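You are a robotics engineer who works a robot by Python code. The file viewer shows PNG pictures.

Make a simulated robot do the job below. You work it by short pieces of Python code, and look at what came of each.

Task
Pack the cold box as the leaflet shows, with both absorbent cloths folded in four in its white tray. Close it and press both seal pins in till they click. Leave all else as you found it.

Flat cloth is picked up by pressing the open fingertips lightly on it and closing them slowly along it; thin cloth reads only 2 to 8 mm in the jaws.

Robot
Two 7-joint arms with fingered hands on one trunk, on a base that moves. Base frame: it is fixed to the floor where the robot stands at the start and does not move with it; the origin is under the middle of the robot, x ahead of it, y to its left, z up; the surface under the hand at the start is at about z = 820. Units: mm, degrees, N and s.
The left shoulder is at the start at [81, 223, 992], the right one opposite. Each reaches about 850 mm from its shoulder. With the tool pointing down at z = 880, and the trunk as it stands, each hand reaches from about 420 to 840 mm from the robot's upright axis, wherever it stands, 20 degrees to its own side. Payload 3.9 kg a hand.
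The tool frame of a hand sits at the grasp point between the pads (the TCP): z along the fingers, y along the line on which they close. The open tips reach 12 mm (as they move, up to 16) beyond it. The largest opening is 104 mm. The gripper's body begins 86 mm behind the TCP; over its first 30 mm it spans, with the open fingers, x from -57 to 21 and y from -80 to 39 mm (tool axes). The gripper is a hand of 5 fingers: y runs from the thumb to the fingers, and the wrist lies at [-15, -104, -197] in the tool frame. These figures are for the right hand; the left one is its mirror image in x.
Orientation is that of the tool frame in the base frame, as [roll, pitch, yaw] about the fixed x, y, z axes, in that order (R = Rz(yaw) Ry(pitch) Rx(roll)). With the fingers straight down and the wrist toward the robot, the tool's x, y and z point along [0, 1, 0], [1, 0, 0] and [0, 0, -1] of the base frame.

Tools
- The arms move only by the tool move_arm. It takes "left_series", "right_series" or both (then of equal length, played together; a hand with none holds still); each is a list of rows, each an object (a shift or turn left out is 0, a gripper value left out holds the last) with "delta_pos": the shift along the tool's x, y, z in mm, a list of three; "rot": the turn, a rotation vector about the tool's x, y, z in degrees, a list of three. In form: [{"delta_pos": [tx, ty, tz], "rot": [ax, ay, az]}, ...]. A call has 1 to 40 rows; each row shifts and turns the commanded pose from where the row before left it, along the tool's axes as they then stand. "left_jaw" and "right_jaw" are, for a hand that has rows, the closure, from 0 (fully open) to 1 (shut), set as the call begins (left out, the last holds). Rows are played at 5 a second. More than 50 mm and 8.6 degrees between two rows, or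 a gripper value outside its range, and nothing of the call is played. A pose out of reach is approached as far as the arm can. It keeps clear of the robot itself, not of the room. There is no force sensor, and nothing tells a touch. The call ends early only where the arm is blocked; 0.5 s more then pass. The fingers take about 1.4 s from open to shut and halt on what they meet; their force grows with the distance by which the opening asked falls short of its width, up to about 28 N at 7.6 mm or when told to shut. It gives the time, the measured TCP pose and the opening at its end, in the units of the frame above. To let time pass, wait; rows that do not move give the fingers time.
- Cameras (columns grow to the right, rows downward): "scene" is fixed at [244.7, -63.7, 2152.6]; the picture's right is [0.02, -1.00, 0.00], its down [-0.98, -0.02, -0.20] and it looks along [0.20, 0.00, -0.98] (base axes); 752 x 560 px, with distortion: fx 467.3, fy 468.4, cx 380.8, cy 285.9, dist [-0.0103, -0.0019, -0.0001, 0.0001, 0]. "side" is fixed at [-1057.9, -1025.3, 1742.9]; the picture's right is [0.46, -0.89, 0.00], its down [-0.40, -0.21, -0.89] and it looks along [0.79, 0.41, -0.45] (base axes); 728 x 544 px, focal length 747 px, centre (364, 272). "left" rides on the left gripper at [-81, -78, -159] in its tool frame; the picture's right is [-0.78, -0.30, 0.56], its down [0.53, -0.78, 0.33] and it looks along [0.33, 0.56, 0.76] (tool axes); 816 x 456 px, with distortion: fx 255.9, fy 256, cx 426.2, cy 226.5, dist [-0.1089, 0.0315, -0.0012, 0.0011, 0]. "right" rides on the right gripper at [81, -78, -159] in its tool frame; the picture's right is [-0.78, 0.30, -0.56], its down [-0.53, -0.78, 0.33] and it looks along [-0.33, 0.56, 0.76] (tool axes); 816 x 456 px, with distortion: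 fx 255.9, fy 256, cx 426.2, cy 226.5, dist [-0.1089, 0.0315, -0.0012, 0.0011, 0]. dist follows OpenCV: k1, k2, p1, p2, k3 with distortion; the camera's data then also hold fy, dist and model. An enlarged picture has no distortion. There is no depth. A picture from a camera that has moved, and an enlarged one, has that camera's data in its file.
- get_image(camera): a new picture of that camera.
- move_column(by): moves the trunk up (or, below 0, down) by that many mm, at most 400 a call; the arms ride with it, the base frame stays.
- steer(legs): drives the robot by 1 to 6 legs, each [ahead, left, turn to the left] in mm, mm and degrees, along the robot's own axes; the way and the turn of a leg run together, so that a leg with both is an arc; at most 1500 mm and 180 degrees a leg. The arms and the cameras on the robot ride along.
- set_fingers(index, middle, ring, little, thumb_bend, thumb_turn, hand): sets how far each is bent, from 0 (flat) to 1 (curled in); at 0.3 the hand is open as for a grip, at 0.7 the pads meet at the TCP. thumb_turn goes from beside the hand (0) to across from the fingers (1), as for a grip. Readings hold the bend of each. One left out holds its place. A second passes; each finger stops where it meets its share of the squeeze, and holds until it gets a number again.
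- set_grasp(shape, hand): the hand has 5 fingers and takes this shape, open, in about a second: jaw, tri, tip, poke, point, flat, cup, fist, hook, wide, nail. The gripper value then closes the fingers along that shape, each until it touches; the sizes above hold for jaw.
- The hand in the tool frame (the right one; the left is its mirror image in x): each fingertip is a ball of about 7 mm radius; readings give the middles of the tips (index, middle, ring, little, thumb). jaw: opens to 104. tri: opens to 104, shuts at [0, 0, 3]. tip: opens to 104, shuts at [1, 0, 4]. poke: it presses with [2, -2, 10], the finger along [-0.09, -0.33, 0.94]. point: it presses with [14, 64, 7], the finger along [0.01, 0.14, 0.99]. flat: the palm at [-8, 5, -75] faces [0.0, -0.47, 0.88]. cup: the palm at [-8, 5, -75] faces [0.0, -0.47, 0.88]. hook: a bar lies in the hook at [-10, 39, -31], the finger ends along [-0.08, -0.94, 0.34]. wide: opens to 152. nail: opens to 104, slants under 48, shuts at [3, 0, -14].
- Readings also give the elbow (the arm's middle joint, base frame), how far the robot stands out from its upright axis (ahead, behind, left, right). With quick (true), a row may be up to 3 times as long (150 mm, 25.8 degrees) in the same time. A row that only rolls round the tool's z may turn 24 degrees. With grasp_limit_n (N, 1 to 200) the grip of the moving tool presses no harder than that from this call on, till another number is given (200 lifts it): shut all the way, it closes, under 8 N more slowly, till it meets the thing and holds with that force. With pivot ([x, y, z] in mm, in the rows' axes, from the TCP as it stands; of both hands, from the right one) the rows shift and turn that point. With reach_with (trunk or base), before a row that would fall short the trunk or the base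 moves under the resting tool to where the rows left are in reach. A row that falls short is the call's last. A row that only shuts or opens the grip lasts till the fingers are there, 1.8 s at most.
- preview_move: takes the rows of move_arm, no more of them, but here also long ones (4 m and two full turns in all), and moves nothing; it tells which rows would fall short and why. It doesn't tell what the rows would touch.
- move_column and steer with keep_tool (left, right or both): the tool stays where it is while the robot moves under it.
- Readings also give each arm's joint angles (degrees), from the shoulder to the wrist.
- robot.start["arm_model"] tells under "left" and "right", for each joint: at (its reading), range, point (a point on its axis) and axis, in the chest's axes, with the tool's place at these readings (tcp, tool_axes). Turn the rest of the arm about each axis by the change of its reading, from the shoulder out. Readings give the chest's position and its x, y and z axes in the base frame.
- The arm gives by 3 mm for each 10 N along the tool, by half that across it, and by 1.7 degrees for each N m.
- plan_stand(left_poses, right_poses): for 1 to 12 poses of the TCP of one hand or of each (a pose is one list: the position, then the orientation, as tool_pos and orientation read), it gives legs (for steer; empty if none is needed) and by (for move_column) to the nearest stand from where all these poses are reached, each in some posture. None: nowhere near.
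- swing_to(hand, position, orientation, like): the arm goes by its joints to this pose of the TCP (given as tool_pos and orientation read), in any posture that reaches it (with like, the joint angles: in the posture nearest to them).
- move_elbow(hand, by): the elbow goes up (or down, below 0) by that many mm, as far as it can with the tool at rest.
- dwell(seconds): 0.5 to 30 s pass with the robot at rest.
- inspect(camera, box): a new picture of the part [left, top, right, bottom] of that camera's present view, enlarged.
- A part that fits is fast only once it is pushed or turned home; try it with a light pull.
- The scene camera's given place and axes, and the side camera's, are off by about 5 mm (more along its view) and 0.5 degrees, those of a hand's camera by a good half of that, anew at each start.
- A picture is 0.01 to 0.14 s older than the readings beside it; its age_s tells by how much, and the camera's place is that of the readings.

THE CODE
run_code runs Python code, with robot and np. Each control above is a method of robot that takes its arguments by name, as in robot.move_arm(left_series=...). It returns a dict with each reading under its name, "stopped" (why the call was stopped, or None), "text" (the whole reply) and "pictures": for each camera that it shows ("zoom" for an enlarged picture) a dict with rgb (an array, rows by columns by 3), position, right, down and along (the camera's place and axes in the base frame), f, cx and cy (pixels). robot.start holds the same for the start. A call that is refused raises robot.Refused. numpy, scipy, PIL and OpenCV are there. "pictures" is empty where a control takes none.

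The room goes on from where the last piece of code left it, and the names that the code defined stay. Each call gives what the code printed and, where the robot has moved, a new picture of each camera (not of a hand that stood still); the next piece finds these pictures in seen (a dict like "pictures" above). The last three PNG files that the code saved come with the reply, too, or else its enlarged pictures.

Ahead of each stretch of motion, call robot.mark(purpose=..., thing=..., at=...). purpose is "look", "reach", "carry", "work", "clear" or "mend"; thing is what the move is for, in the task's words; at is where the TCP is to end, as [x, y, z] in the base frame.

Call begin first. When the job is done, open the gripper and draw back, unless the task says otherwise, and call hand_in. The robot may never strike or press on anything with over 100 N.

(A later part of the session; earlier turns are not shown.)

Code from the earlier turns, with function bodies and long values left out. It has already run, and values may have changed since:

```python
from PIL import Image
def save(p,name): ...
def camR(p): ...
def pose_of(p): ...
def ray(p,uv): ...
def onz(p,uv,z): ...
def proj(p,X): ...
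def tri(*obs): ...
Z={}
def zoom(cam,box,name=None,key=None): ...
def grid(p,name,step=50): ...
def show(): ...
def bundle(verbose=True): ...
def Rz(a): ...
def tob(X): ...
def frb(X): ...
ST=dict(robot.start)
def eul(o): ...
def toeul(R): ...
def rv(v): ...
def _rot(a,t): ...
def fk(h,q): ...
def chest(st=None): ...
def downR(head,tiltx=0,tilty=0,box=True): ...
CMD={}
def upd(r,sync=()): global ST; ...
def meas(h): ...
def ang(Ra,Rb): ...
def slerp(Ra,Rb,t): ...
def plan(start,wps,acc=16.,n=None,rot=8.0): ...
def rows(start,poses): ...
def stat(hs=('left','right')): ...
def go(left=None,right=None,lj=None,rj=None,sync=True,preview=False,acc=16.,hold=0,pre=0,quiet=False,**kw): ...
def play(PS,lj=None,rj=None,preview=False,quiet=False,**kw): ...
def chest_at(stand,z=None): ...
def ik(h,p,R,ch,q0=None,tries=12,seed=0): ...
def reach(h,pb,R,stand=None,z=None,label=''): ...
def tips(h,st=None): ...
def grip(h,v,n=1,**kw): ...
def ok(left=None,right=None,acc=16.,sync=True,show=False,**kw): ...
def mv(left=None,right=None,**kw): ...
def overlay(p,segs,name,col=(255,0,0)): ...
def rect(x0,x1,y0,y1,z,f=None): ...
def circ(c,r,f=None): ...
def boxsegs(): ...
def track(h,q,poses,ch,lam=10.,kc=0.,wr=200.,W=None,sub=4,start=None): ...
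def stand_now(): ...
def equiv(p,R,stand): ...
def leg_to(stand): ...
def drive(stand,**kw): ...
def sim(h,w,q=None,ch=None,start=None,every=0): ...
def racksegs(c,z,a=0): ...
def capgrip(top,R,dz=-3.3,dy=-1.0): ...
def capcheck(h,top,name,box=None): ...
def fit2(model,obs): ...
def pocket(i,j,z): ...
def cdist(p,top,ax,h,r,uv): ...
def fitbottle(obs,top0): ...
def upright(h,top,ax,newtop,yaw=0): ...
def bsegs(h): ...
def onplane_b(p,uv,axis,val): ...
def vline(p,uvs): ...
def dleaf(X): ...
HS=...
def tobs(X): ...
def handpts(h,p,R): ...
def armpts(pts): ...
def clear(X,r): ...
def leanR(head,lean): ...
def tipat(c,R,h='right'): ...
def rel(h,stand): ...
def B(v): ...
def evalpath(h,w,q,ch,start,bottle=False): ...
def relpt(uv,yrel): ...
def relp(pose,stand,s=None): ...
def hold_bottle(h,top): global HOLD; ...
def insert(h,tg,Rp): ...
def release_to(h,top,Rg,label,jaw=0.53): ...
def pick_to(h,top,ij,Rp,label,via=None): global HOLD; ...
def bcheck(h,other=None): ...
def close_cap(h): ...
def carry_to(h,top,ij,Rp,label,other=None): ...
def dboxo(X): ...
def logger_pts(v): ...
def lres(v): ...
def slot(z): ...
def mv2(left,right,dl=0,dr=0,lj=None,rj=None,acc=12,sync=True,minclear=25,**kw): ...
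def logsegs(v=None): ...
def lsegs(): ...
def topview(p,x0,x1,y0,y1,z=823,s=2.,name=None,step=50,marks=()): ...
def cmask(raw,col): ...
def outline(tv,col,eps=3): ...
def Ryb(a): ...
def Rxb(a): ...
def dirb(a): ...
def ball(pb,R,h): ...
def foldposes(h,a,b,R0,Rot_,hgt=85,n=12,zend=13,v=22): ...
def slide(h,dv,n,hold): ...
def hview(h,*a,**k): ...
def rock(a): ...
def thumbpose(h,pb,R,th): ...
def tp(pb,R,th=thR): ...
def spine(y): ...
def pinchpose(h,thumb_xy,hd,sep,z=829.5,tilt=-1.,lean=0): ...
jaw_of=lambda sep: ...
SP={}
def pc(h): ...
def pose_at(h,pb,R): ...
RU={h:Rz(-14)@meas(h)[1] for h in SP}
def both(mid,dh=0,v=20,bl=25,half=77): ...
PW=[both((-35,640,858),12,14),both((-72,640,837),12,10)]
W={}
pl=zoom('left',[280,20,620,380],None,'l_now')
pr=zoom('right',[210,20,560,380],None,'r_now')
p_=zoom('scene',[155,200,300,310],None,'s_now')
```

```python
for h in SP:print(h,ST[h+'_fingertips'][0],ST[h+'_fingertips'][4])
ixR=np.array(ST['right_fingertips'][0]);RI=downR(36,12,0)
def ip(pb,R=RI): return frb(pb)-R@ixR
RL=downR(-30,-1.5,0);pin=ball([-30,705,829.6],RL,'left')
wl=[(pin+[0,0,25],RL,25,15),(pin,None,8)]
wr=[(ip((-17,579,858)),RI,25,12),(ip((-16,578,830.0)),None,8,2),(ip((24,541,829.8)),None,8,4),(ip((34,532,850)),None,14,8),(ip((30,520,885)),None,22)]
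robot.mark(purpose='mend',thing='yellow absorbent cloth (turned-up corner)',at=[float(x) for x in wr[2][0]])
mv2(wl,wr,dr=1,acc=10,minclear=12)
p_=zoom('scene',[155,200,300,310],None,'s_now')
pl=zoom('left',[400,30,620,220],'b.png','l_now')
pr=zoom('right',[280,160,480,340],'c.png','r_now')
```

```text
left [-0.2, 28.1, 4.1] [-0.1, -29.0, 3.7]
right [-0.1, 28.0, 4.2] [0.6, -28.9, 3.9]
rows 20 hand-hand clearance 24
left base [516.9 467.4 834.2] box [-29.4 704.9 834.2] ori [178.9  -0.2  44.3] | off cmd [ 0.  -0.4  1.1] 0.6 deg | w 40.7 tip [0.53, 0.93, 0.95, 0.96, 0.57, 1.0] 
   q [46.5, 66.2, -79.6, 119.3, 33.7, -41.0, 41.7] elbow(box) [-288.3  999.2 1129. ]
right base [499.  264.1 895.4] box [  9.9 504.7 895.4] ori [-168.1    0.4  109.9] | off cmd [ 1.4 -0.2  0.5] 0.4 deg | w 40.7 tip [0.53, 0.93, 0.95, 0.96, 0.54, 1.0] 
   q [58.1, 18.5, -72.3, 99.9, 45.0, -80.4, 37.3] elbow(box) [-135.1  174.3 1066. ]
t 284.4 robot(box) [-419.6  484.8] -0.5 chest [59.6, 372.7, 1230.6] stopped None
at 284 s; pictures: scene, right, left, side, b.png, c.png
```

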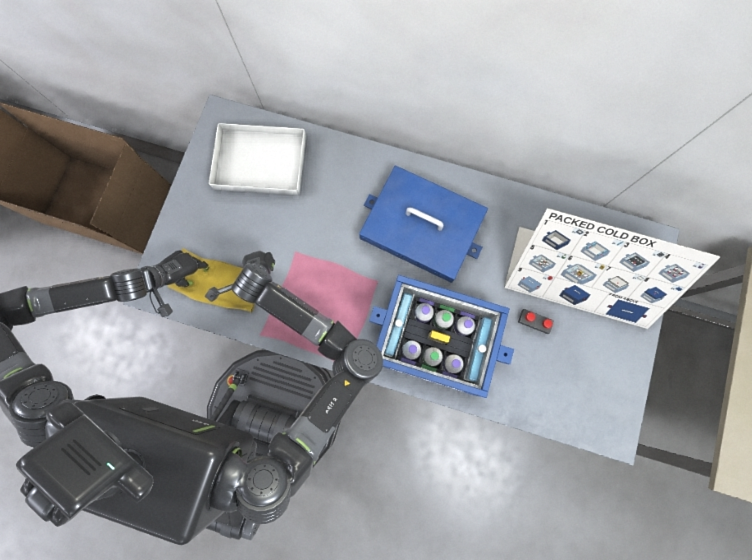

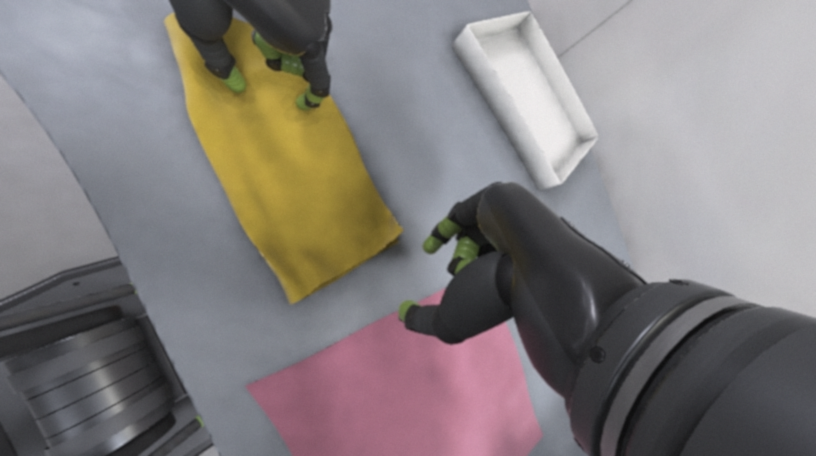

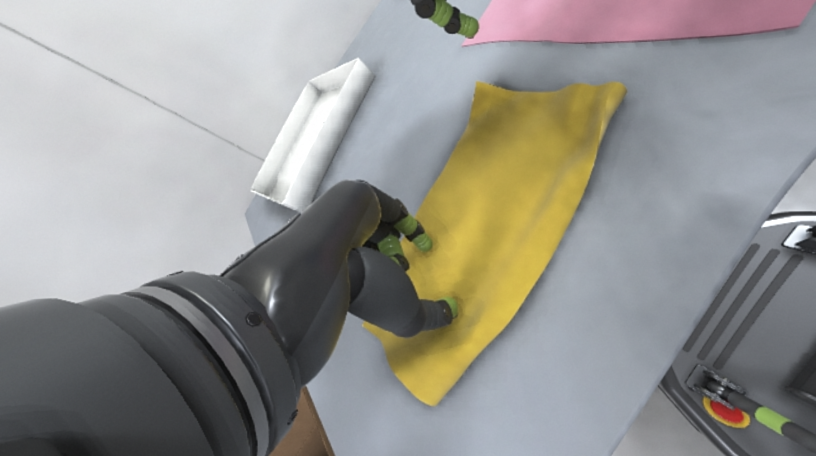

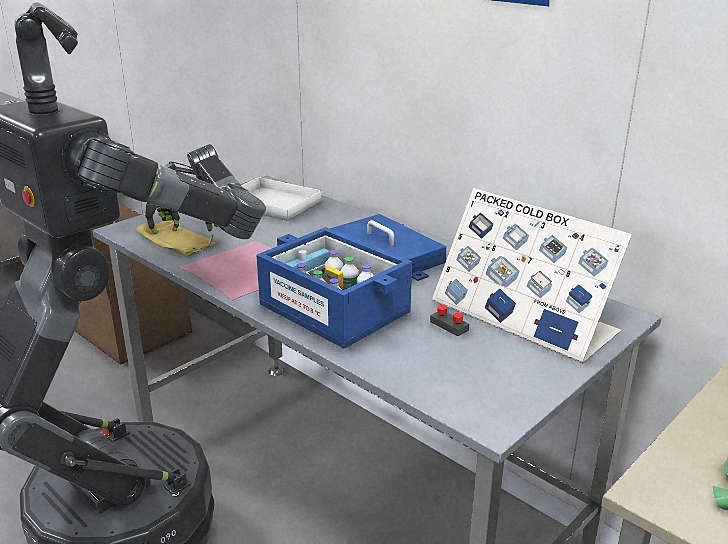

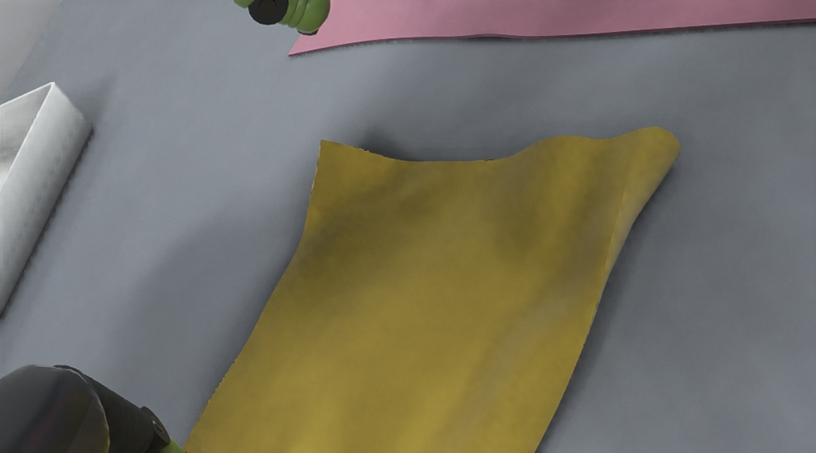

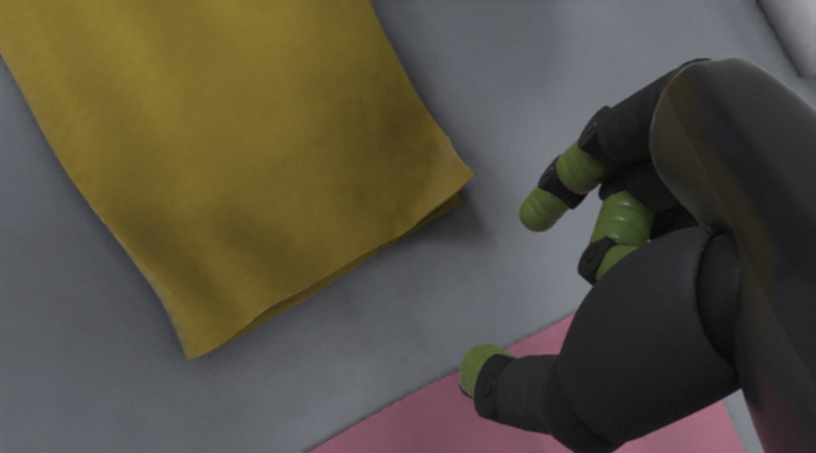

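```python
print([k for k in Z][-30:])
p_=zoom('scene',[240,230,400,380],None,'s_pink')
tv=topview(p_,-180,160,160,520,z=823,s=2.2,name='a.png',step=25);c=outline(tv,'p',eps=1.5)
pr=dict(robot.get_image(camera='right')['pictures']['right']);pr['name']='right'
tv=topview(pr,-180,160,160,520,z=823,s=2.2,name='b.png',step=25);c=outline(tv,'p',eps=1.5)
pl=dict(robot.get_image(camera='left')['pictures']['left']);pl['name']='left'
```

```text
['l20', 'd21', 's21', 'rLog', 'd22', 'r23', 'r24', 's24', 'l25', 'r25', 's30', 'r30pin', 'l40', 'l41', 'l42', 's50', 'sCl5', 'l50', 'l_now', 'r_now', 's_now', 'sd_now', 'r_l', 'l_r', 'lf', 'rf', 'rf2', 'lf2', 'sf2', 'l_now2']
p area 37194 (0.55 of flat) [(123, 463), (66, 460), (14, 465), (13, 456), (-9, 388), (-24, 358), (-24, 350), (-27, 350), (-28, 346), (-24, 340), (-33, 311), (-32, 303), (-34, 293), (-43, 287), (-32, 278), (-63, 215), (-62, 212), (2, 204), (112, 205), (113, 257), (123, 312), (126, 340), (123, 406)]
p area 37641 (0.56 of flat) [(110, 205), (112, 208), (111, 239), (113, 261), (122, 300), (125, 338), (124, 382), (56, 398), (43, 404), (29, 423), (4, 447), (-1, 468), (-94, 474), (-136, 479), (-132, 446), (-131, 408), (-32, 314), (74, 206), (82, 208)]
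at 284 s; pictures: a.png, b.png
```

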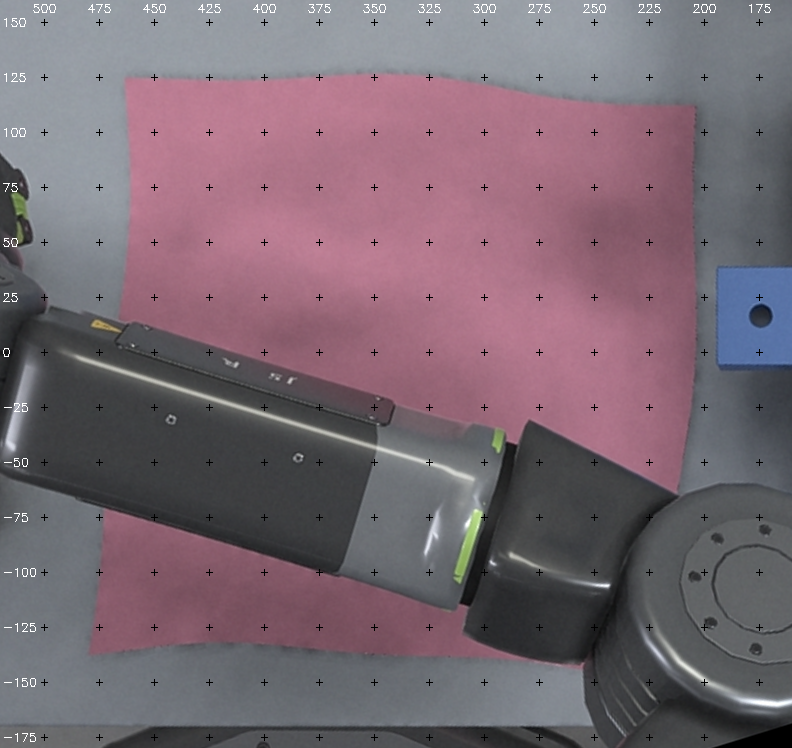

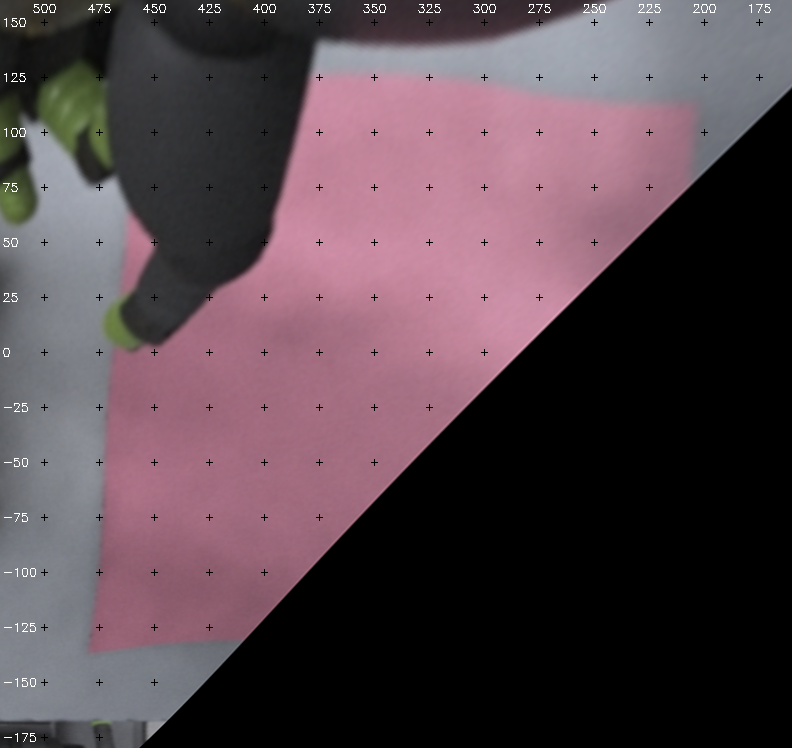

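```python
def dbox(X,c,hs):
    d=np.abs(X-np.array(c))-np.array(hs);return np.linalg.norm(np.maximum(d,0),axis=1)+np.minimum(d.max(1),0)
def dcold(X): return np.minimum(dbox(X,(0,0,892),(116.5,149,70.5)),dbox(X,(0,0,949),(21,188,14)))
def hh(pl_,pr_):
    a_,b_=handpts('left',*pl_),handpts('right',*pr_);return (np.linalg.norm(a_[0][:,None]-b_[0][None],axis=2)-a_[1][:,None]-b_[1][None]).min()
for (hl,ll),(hr,lr) in(((-24,-12),(16,-12)),((-28,-10),(10,-12)),((-24,-15),(10,-15)),((-20,-18),(10,-15)),((-24,-12),(16,-15))):
    L=pinchpose('left',(-32,445),hl,68,z=828.2,tilt=-1.5,lean=ll);R_=pinchpose('right',(-44,236),hr,68,z=828.2,tilt=-1.5,lean=lr)
    X,r=handpts('right',R_[0]+B([12,-5,0]),R_[1])
    print(hl,ll,hr,lr,'hh %.0f'%hh(L[:2],R_[:2]),'box %.0f'%(dcold(X)-r).min(),L[2],R_[2])
    wl=[(meas('left')[0]+[0,0,50],None,20,20),(L[0]+[0,0,60],L[1],40,20),(L[0],None,10)]
    wr=[(R_[0]+B([0,30,70]),R_[1],40,20),(R_[0],None,10)]
    ok(wl,wr,show=False);sim('left',wl);o=sim('right',wr);X,r=armpts(o[-1][1]);print('arm-box',(dcold(X)-r).min())
```

```text
-24 -12 16 -12 hh 46 box 15 [ -0.9 431.2 828.2] [-11.3 245.4 828.2]
 sim left 14 [ 49.  23. -79. 102.  25. -60.  62.] elb [-168.  817. 1026.] wr [ -78.  528. 1019.] err 0.1
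  max err 0.1 min elbow z 1026 min margin [114.  46.  68.  19. 123.  48. 109.]
 sim right 13 [ 40.  59. -72. 120.  16. -62.  53.] elb [-286.   -6. 1091.] wr [-124.  241. 1025.] err 0.1
  max err 0.1 min elbow z 1067 min margin [106.  43.  75.  17. 120.  34. 119.]
arm-box 50.42781016353747
-28 -10 10 -12 hh 35 box 12 [ -2.  429.  828.2] [-10.5 241.9 828.2]
 sim left 14 [ 50.  22. -80. 101.  27. -59.  58.] elb [-163.  814. 1030.] wr [ -75.  525. 1020.] err 0.1
  max err 0.1 min elbow z 1030 min margin [114.  45.  67.  19. 123.  49. 114.]
 sim right 14 [ 40.  57. -72. 120.  15. -67.  59.] elb [-281.   -2. 1087.] wr [-123.  249. 1025.] err 0.1
  max err 0.1 min elbow z 1067 min margin [106.  43.  75.  17. 120.  32. 113.]
arm-box 53.18083502919497
-24 -15 10 -15 hh 42 box 16 [ -0.9 431.2 828.2] [-10.5 241.9 828.2]
 sim left 14 [ 48.  24. -78. 101.  27. -57.  62.] elb [-172.  823. 1025.] wr [ -73.  537. 1015.] err 0.1
  max err 0.1 min elbow z 1025 min margin [114.  47.  68.  19. 123.  51. 110.]
 sim right 14 [ 41.  56. -75. 120.  13. -71.  59.] elb [-274.    3. 1085.] wr [-125.  259. 1023.] err 0.1
  max err 0.1 min elbow z 1067 min margin [107.  43.  72.  17. 120.  31. 113.]
arm-box 55.16687691235923
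-20 -18 10 -15 hh 48 box 16 [ -0.1 433.4 828.2] [-10.5 241.9 828.2]
 sim left 14 [ 46.  25. -77. 102.  25. -56.  66.] elb [-179.  828. 1020.] wr [ -76.  543. 1012.] err 0.1
  max err 0.1 min elbow z 1020 min margin [112.  48.  68.  19. 123.  52. 105.]
 sim right 14 [ 41.  56. -75. 120.  13. -71.  59.] elb [-274.    3. 1085.] wr [-125.  259. 1023.] err 0.1
  max err 0.1 min elbow z 1067 min margin [107.  43.  72.  17. 120.  31. 113.]
arm-box 55.16687691235923
-24 -12 16 -15 hh 42 box 20 [ -0.9 431.2 828.2] [-11.3 245.4 828.2]
 sim left 14 [ 49.  23. -79. 102.  25. -60.  62.] elb [-168.  817. 1026.] wr [ -78.  528. 1019.] err 0.1
  max err 0.1 min elbow z 1026 min margin [114.  46.  68.  19. 123.  48. 109.]
 sim right 13 [ 41.  58. -74. 120.  14. -65.  54.] elb [-280.   -2. 1089.] wr [-127.  251. 1023.] err 0.1
  max err 0.1 min elbow z 1067 min margin [107.  43.  73.  16. 120.  33. 118.]
arm-box 54.23901677770351
at 284 s; pictures: scene, side
```

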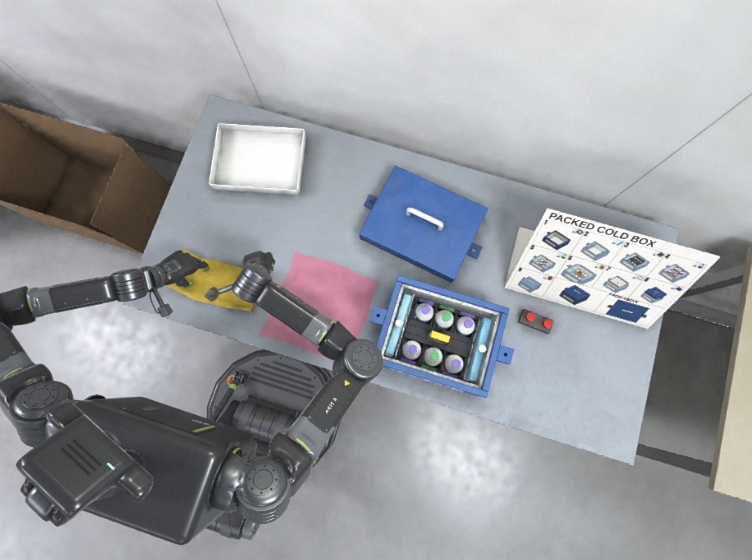

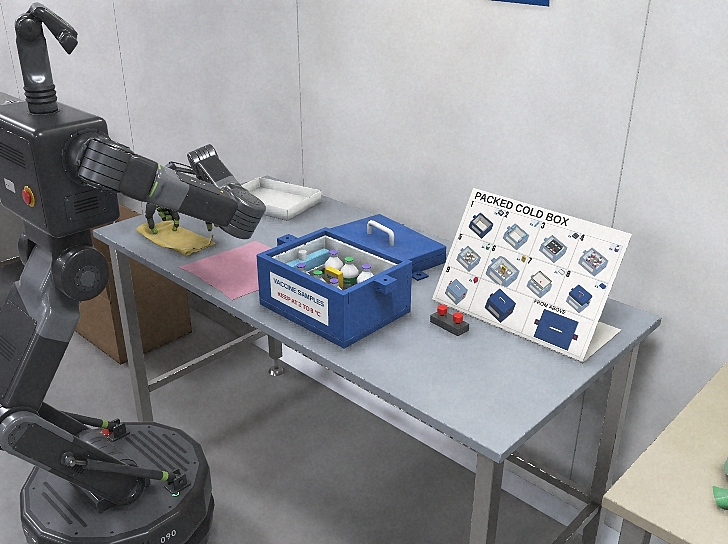

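```python
SP={'left':pinchpose('left',(-32.5,444),-20,68,z=828.2,tilt=-0.8,lean=-16),'right':pinchpose('right',(-44,236),12,68,z=828.2,tilt=-0.8,lean=-16)}
L,R_=SP['left'],SP['right'];print(hh(L[:2],R_[:2]))
wl=[(meas('left')[0]+[0,0,50],None,20,20),(L[0]+B([0,15,62]),L[1],42,25),(L[0]+[0,0,14],None,14)]
wr=[(R_[0]+B([0,35,65]),R_[1],42,25),(R_[0]+[0,0,14],None,14)]
ps=plan(meas('right'),wr,12);print(min((dcold(handpts('right',*a)[0])-HS[:,3]).min() for a in ps))
robot.mark(purpose='reach',thing='pink absorbent cloth (middle line)',at=[float(x) for x in R_[0]])
mv2(wl,wr,dl=0,lj=jaw_of(68),rj=jaw_of(68),minclear=20)
for h in SP:print(h,ST[h+'_fingertips'][0],ST[h+'_fingertips'][4],tobs(tips(h))[[0,4]].round(1))
```

```text
42.01181713739432
23.421901451205997
rows 13 hand-hand clearance 42
left base [468.6 199.6 844.8] box [ -1.4 434.2 844.8] ori [178.9  16.   53.3] | off cmd [-1.4  1.  -0.6] 0.4 deg | w 51.9 tip [0.5, 0.93, 0.95, 0.96, 0.5, 1.0] 
   q [47.8, 24.7, -77.1, 104.8, 25.6, -60.1, 66.4] elbow(box) [-172.5  825.5 1027. ]
right base [406.2  19.  844.6] box [-11.2 243.4 844.6] ori [179.5  15.7  85.8] | off cmd [-0.6 -0.  -1.1] 0.4 deg | w 50.2 tip [0.49, 0.93, 0.95, 0.96, 0.51, 1.0] 
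   q [42.5, 56.3, -73.7, 122.2, 15.3, -72.6, 55.5] elbow(box) [-269.7   -1.  1087.9]
t 288.0 robot(box) [-419.6  484.8] -0.5 chest [59.1, 370.1, 1230.6] stopped None
left [-0.2, 33.5, 3.6] [-0.4, -34.0, 2.7] [[ 29.7 421.5 842. ]
 [-33.7 444.9 841.7]]
right [0.1, 32.8, 4.3] [-0.3, -33.3, 2.2] [[ 21.1 249.2 840.7]
 [-43.5 235.6 842.3]]
at 288 s; pictures: scene, right, left, side
```

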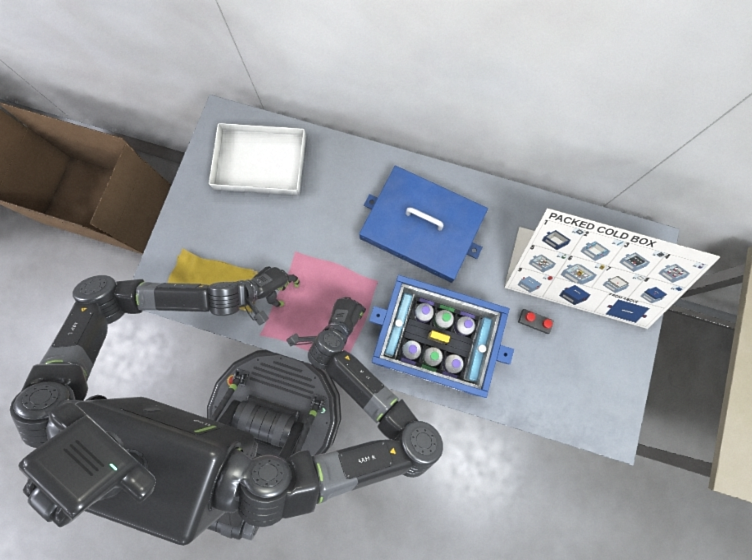

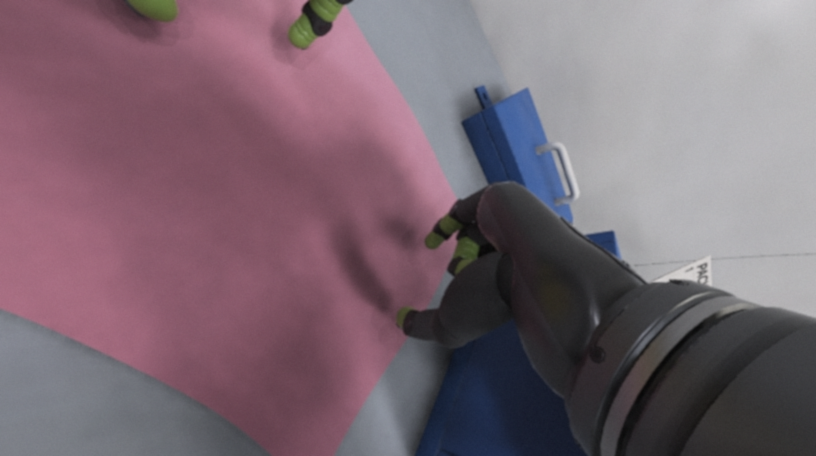

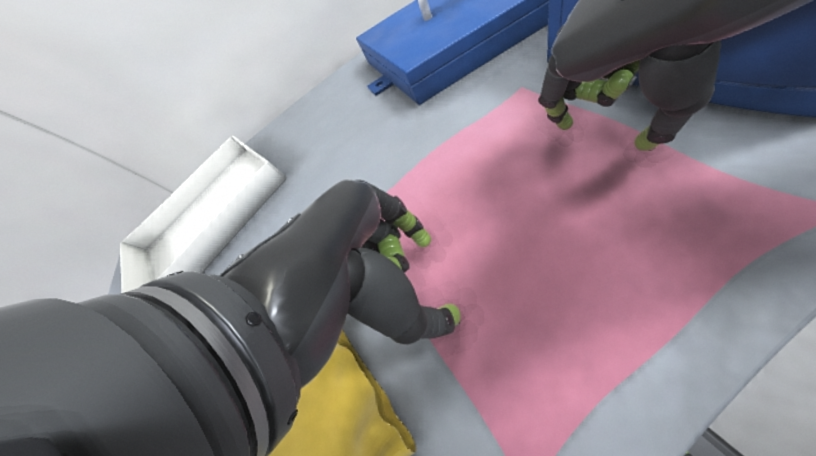

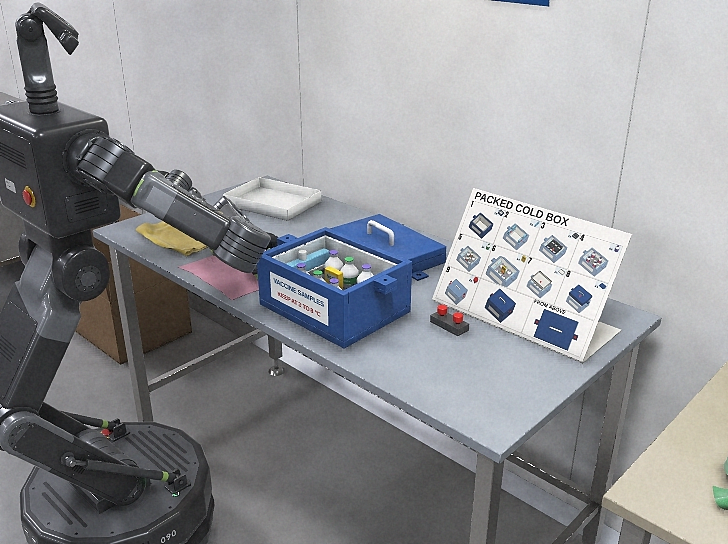

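```python
SP['left']=pinchpose('left',(-32.5,444),-20,68,z=827.0,tilt=-1.0,lean=-16)
SP['right']=pinchpose('right',(-44,236),12,68,z=827.0,tilt=-2.0,lean=-16)
mv(left=[(SP['left'][0],SP['left'][1],7)],right=[(SP['right'][0],SP['right'][1],7)],quiet=True)
for h in SP:print(h,tobs(tips(h))[[0,4]].round(1))
D={'left':B([7,3,0]),'right':B([7,-3,0])}
play({h:[(CMD[h][0]+D[h]*f,CMD[h][1]) for f in(0,0.2,0.45,0.7,1,1)] for h in SP},lj=0.78,rj=0.78,grasp_limit_n=7)
for h in SP:print(h,ST[h+'_fingertips'][0],ST[h+'_fingertips'][4],tobs(tips(h))[[0,4]].round(1))
pl=zoom('left',[370,190,560,360],'a.png','l_now')
pr=zoom('right',[290,190,480,360],'b.png','r_now')
p_=zoom('scene',[240,230,400,380],None,'s_pink')
tv=topview(p_,-180,160,160,520,z=823,s=2.2,name='c.png',step=25);c=outline(tv,'p',eps=2.5)
```

```text
left [[ 30.7 421.3 829.9]
 [-32.8 444.4 829.8]]
right [[ 21.7 251.  830.6]
 [-43.9 235.9 829.2]]
left base [477.9 199.6 833.2] box [  7.5 436.8 833.2] ori [178.9  16.1  53.8] | off cmd [0.4 0.1 3. ] 0.3 deg | w 22.2 tip [0.6, 0.95, 0.96, 0.97, 0.61, 1.0] 
   q [48.1, 24.4, -78.0, 101.9, 25.6, -57.5, 66.4] elbow(box) [-172.2  824.6 1027. ]
right base [413.6  17.1 834. ] box [ -3.5 243.7 834. ] ori [177.7  16.   85.3] | off cmd [1.  2.9 3.5] 0.2 deg | w 23.8 tip [0.61, 0.93, 0.95, 0.96, 0.6, 1.0] 
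   q [42.3, 55.6, -75.3, 120.0, 12.2, -70.2, 57.2] elbow(box) [-268.3    1.5 1084. ]
t 291.6 robot(box) [-419.5  484.8] -0.5 chest [58.5, 371.2, 1230.2] stopped None
left [-0.1, 18.6, 3.2] [-0.6, -21.3, 3.1] [[ 24.7 429.6 830.5]
 [-13.  442.7 830. ]]
right [0.0, 18.2, 4.0] [1.4, -21.1, 3.8] [[ 14.6 246.4 830.9]
 [-24.1 239.6 829.2]]
p area 49088 (0.73 of flat) [(128, 205), (130, 253), (142, 334), (139, 463), (59, 461), (52, 434), (24, 423), (18, 428), (18, 434), (38, 448), (12, 458), (10, 467), (-7, 467), (-3, 443), (-12, 436), (-21, 441), (-27, 452), (-28, 469), (-68, 473), (-77, 470), (-87, 476), (-113, 480), (-110, 435), (-112, 394), (-98, 380), (-104, 366), (-87, 321), (-48, 300), (14, 302), (30, 300), (43, 274), (43, 250), (38, 229), (28, 213), (-60, 236), (-105, 241), (-105, 221), (10, 206)]
at 292 s; pictures: scene, right, left, side, a.png, b.png, c.png
```

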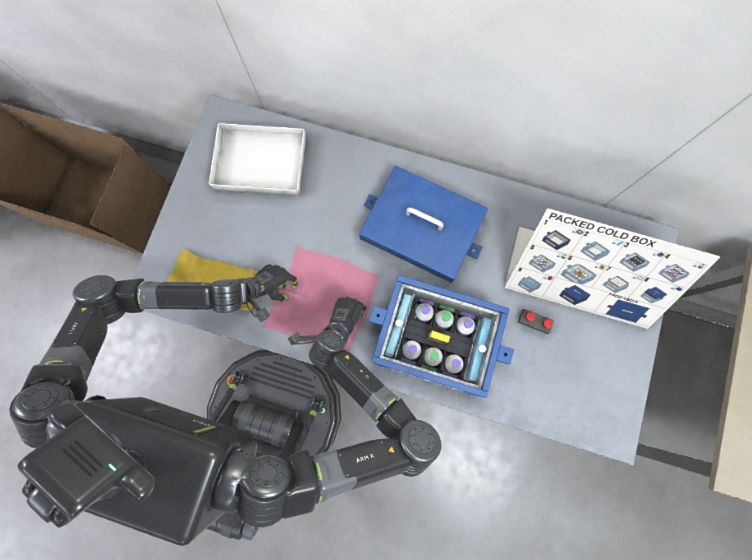

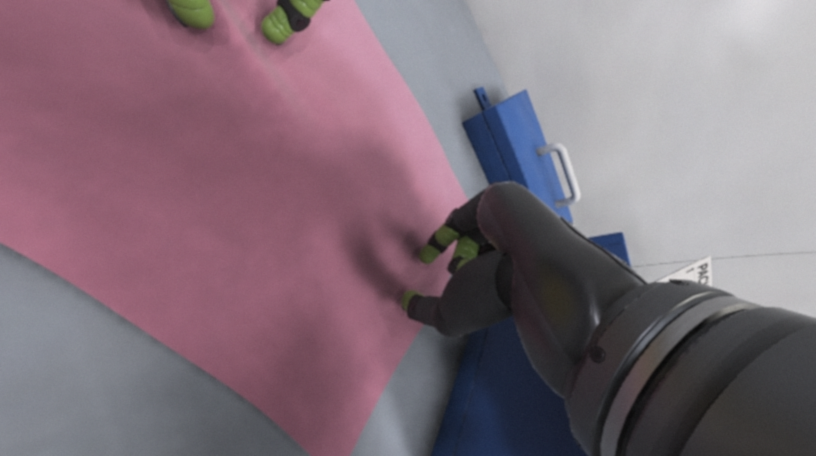

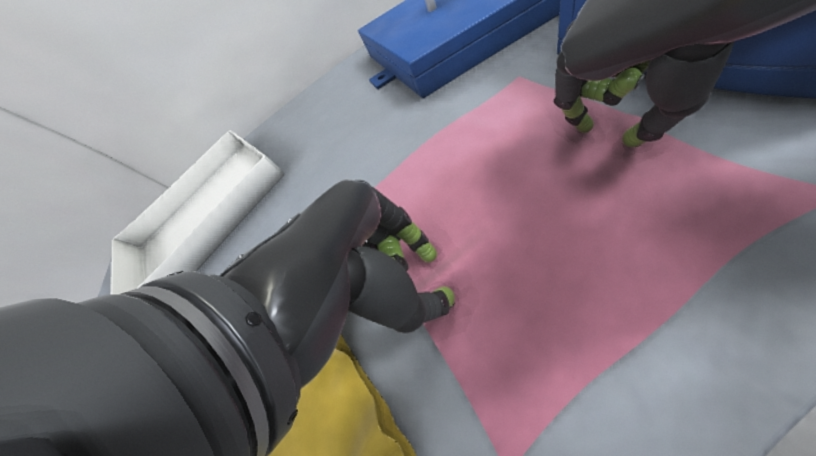

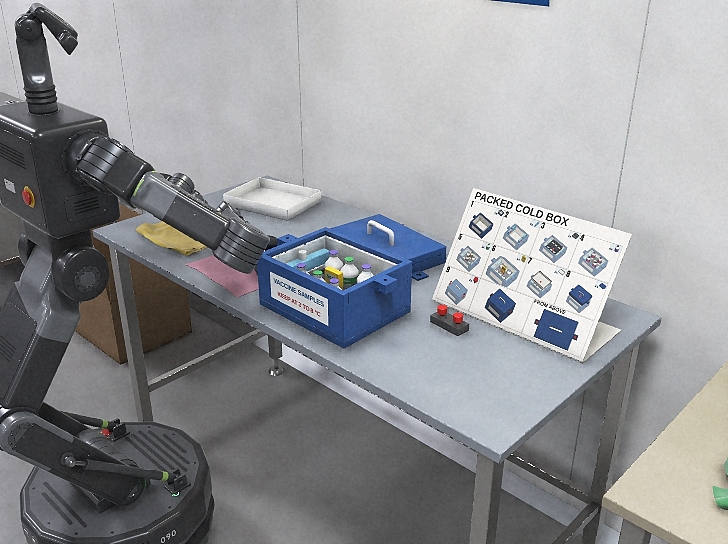

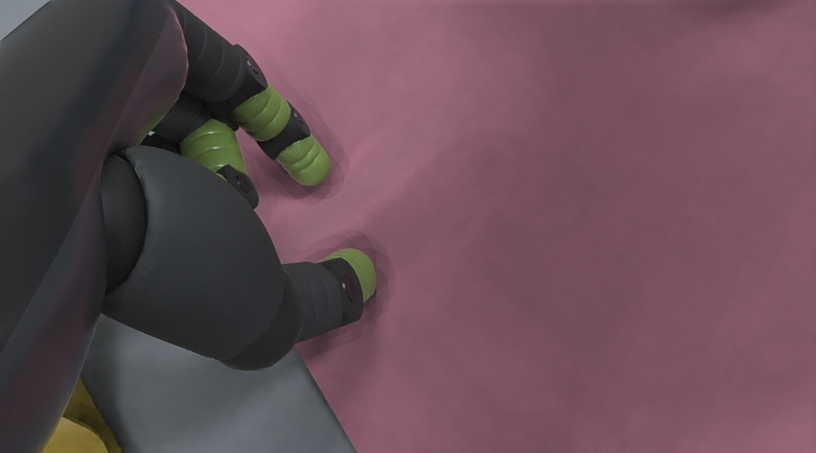

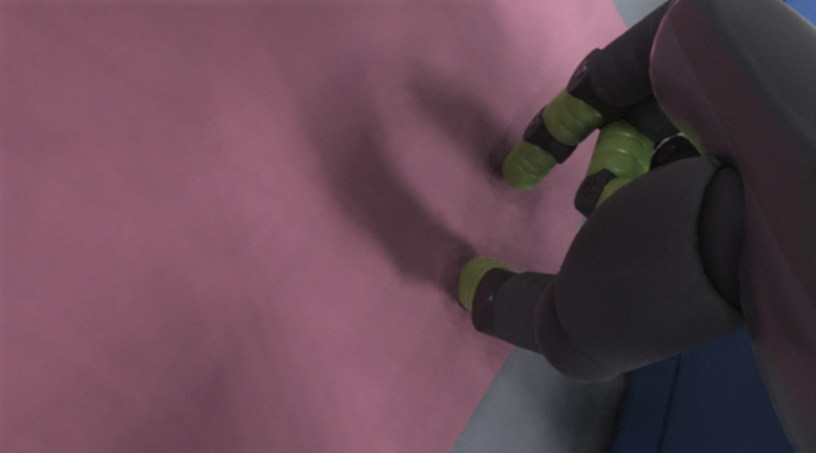

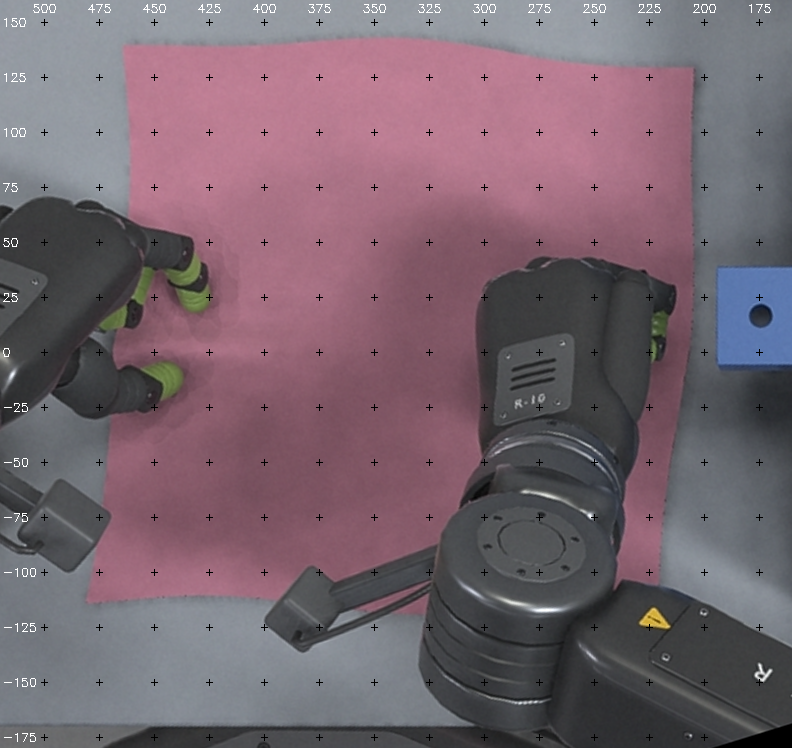

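```python
def rockto(h,a,dz=0,tip=4):
    p,R=CMD[h];t_=np.array(ST[h+'_fingertips'][tip]);R2=R@rv([a,0,0]);return p+R@t_-R2@t_+[0,0,dz],R2
robot.mark(purpose='mend',thing='pink absorbent cloth (middle line)',at=[float(x) for x in CMD['right'][0]])
E={'left':rockto('left',0.9,-0.3),'right':rockto('right',2.0,-0.3)}
play({h:[CMD[h]]*3+[E[h]]*2 for h in SP},lj=jaw_of(76),rj=jaw_of(76),grasp_limit_n=12)
for h in SP:print(h,ST[h+'_fingertips'][0],ST[h+'_fingertips'][4],tobs(tips(h))[[0,4]].round(1))
pl=zoom('left',[400,215,490,345],'a.png','l_now')
pr=zoom('right',[370,215,460,345],'b.png','r_now')
p_=zoom('scene',[240,230,400,380],None,'s_pink')
tv=topview(p_,-180,160,160,520,z=823,s=2.2,name='c.png',step=25);c=outline(tv,'p',eps=2.5)
```

```text
left base [477.5 199.6 832. ] box [  7.1 436.7 832. ] ori [179.8  16.   53.5] | off cmd [-0.   0.2  2.4] 0.1 deg | w 62.9 tip [0.46, 0.93, 0.95, 0.96, 0.45, 1.0] 
   q [48.6, 24.2, -78.2, 101.2, 27.2, -57.6, 65.5] elbow(box) [-169.7  823.2 1029. ]
right base [412.6  15.9 832. ] box [ -4.2 242.2 832. ] ori [179.7  15.7  85.3] | off cmd [-0.2  1.9  2.5] 0.4 deg | w 49.7 tip [0.55, 0.94, 0.97, 0.97, 0.49, 1.0] 
   q [43.0, 55.1, -75.1, 119.1, 14.8, -71.0, 56.1] elbow(box) [-265.7    3.3 1084. ]
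t 293.5 robot(box) [-419.6  484.8] -0.5 chest [58.1, 370.9, 1230.2] stopped None
left [0.0, 36.5, 4.0] [-0.6, -41.7, 1.5] [[ 41.  423.  828.3]
 [-32.3 450.3 830.6]]
right [0.3, 27.7, 2.5] [-0.5, -34.2, 2.6] [[ 23.1 247.4 829.7]
 [-37.4 234.2 829.5]]
p area 45251 (0.67 of flat) [(109, 206), (112, 257), (127, 343), (123, 461), (62, 457), (65, 443), (62, 430), (53, 421), (42, 417), (36, 420), (34, 426), (46, 438), (45, 443), (14, 455), (10, 463), (-22, 469), (-24, 451), (-33, 444), (-42, 452), (-42, 472), (-67, 472), (-73, 468), (-82, 473), (-135, 478), (-128, 420), (-130, 388), (-116, 400), (-92, 380), (-99, 366), (-82, 321), (-44, 300), (12, 301), (32, 298), (46, 271), (45, 249), (39, 228), (28, 211), (-1, 217), (-5, 222), (-28, 229), (-42, 226), (-56, 235), (-99, 241), (-99, 220), (-27, 214), (2, 208)]
at 294 s; pictures: scene, right, left, side, a.png, b.png, c.png
```

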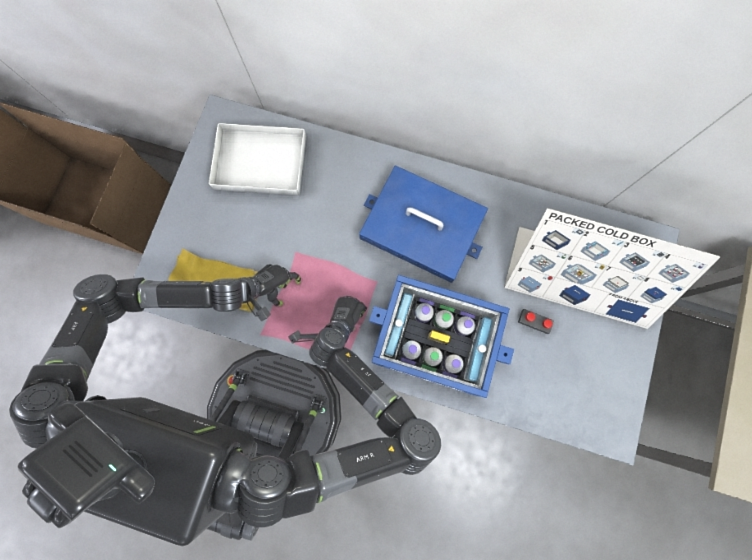

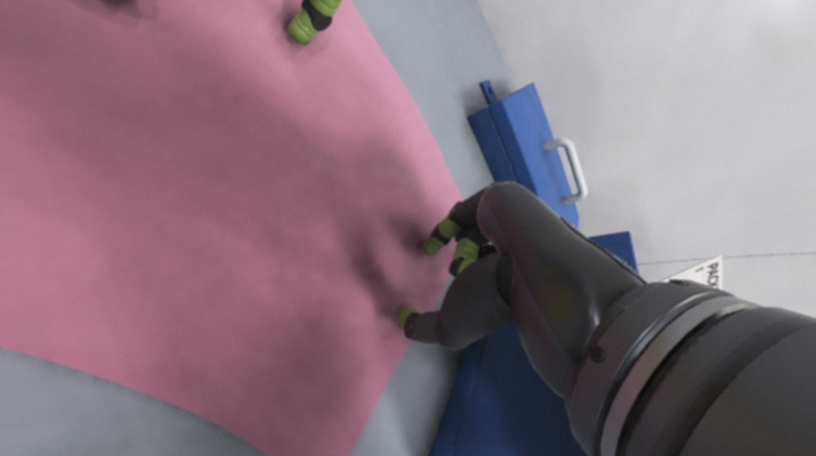

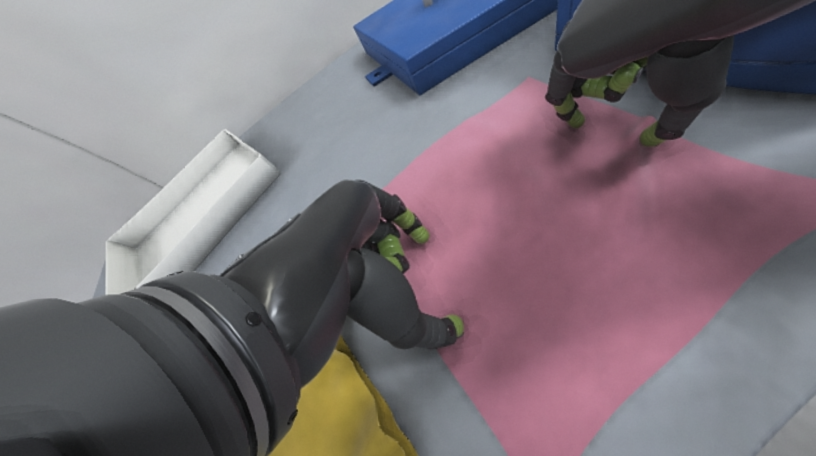

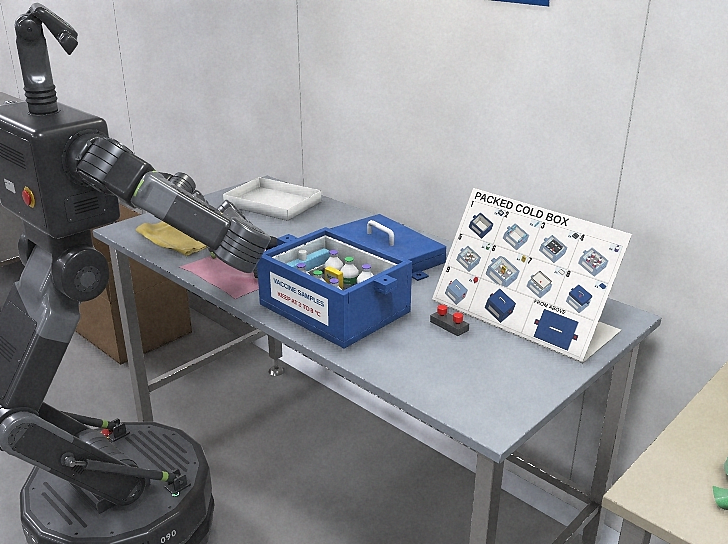

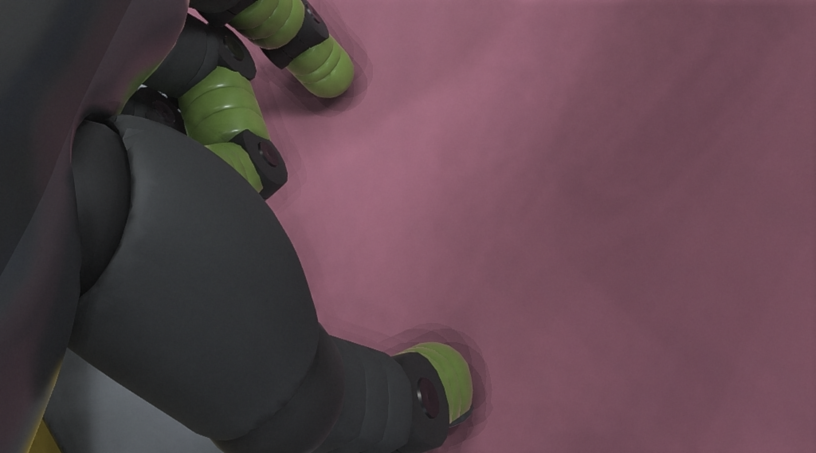

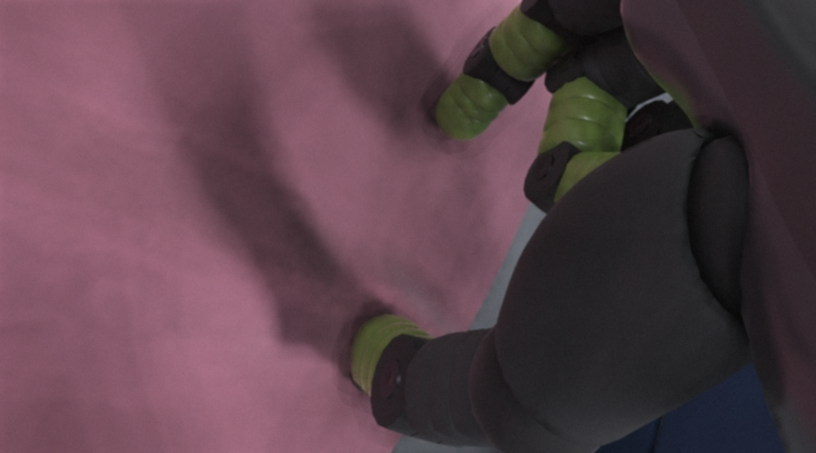

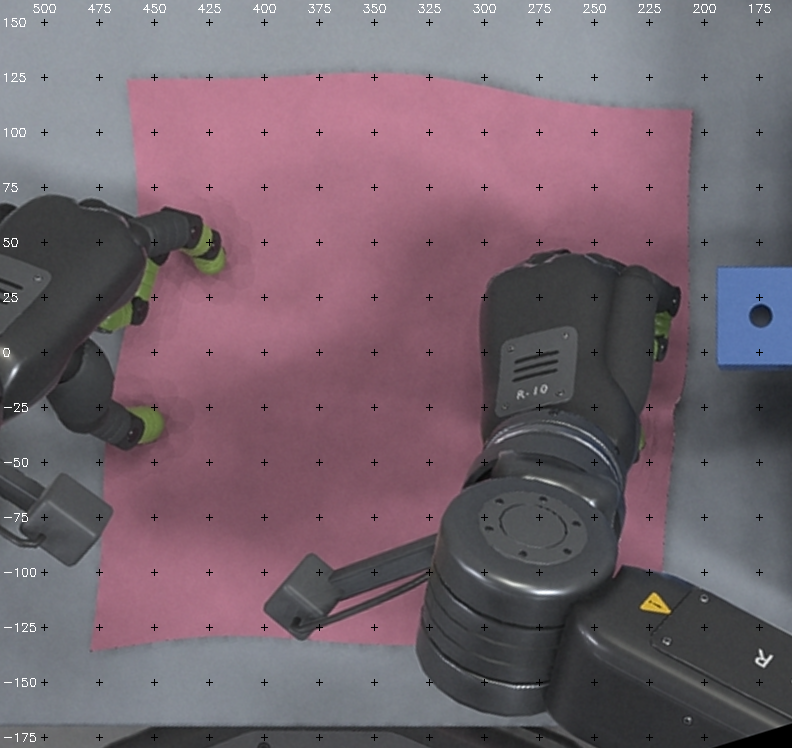

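```python
E={'left':rockto('left',-0.6,-0.4,tip=0),'right':(CMD['right'][0],CMD['right'][1])}
D={'left':B([6,4,0]),'right':B([6,-1,0])}
play({h:[(E[h][0]+D[h]*f,E[h][1]) for f in(0,0,0.2,0.4,0.6,0.8,1)] for h in SP},lj=0.76,rj=0.76,grasp_limit_n=7)
for h in SP:print(h,ST[h+'_fingertips'][0],ST[h+'_fingertips'][4],tobs(tips(h))[[0,4]].round(1))
pl=zoom('left',[370,190,560,360],'a.png','l_now')
pr=zoom('right',[290,190,480,360],'b.png','r_now')
p_=zoom('scene',[240,230,400,380],None,'s_pink')
tv=topview(p_,-180,160,160,520,z=823,s=2.2,name='c.png',step=25);c=outline(tv,'p',eps=2.5)
```

```text
left base [483.9 200.3 832.5] box [ 13.1 439.2 832.5] ori [179.3  16.2  53.4] | off cmd [-0.4 -1.2  3.7] 0.3 deg | w 24.2 tip [0.6, 0.93, 0.95, 0.96, 0.62, 1.0] 
   q [48.7, 24.6, -77.9, 100.7, 27.5, -56.5, 64.9] elbow(box) [-169.3  825.4 1030. ]
right base [419.3  13.3 833. ] box [  3.  241.6 833. ] ori [179.5  15.7  85.3] | off cmd [1.1 2.  3.5] 0.5 deg | w 23.1 tip [0.58, 0.94, 0.96, 0.97, 0.61, 1.0] 
   q [43.5, 54.8, -74.8, 118.1, 15.4, -70.4, 55.4] elbow(box) [-263.1    5.1 1084. ]
t 295.6 robot(box) [-419.5  484.8] -0.5 chest [58.6, 370.7, 1230.2] stopped None
left [-0.4, 19.9, 3.6] [-2.1, -19.0, 3.1] [[ 31.3 431.  829.4]
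 [ -5.7 443.  829.9]]
right [0.1, 20.8, 4.9] [0.5, -19.6, 3.8] [[ 23.6 244.6 828.4]
 [-16.1 237.1 829. ]]
p area 46271 (0.68 of flat) [(131, 205), (133, 257), (145, 333), (138, 463), (65, 458), (58, 435), (30, 426), (24, 430), (25, 437), (45, 450), (18, 462), (1, 463), (3, 443), (-7, 437), (-14, 443), (-22, 465), (-105, 478), (-105, 397), (-84, 378), (-91, 365), (-75, 320), (-37, 299), (38, 298), (44, 292), (53, 272), (52, 247), (47, 228), (37, 210), (8, 216), (2, 222), (-92, 240), (-95, 239), (-90, 234), (-92, 220), (-8, 218), (2, 209), (23, 206)]
at 296 s; pictures: scene, right, left, side, a.png, b.png, c.png
```

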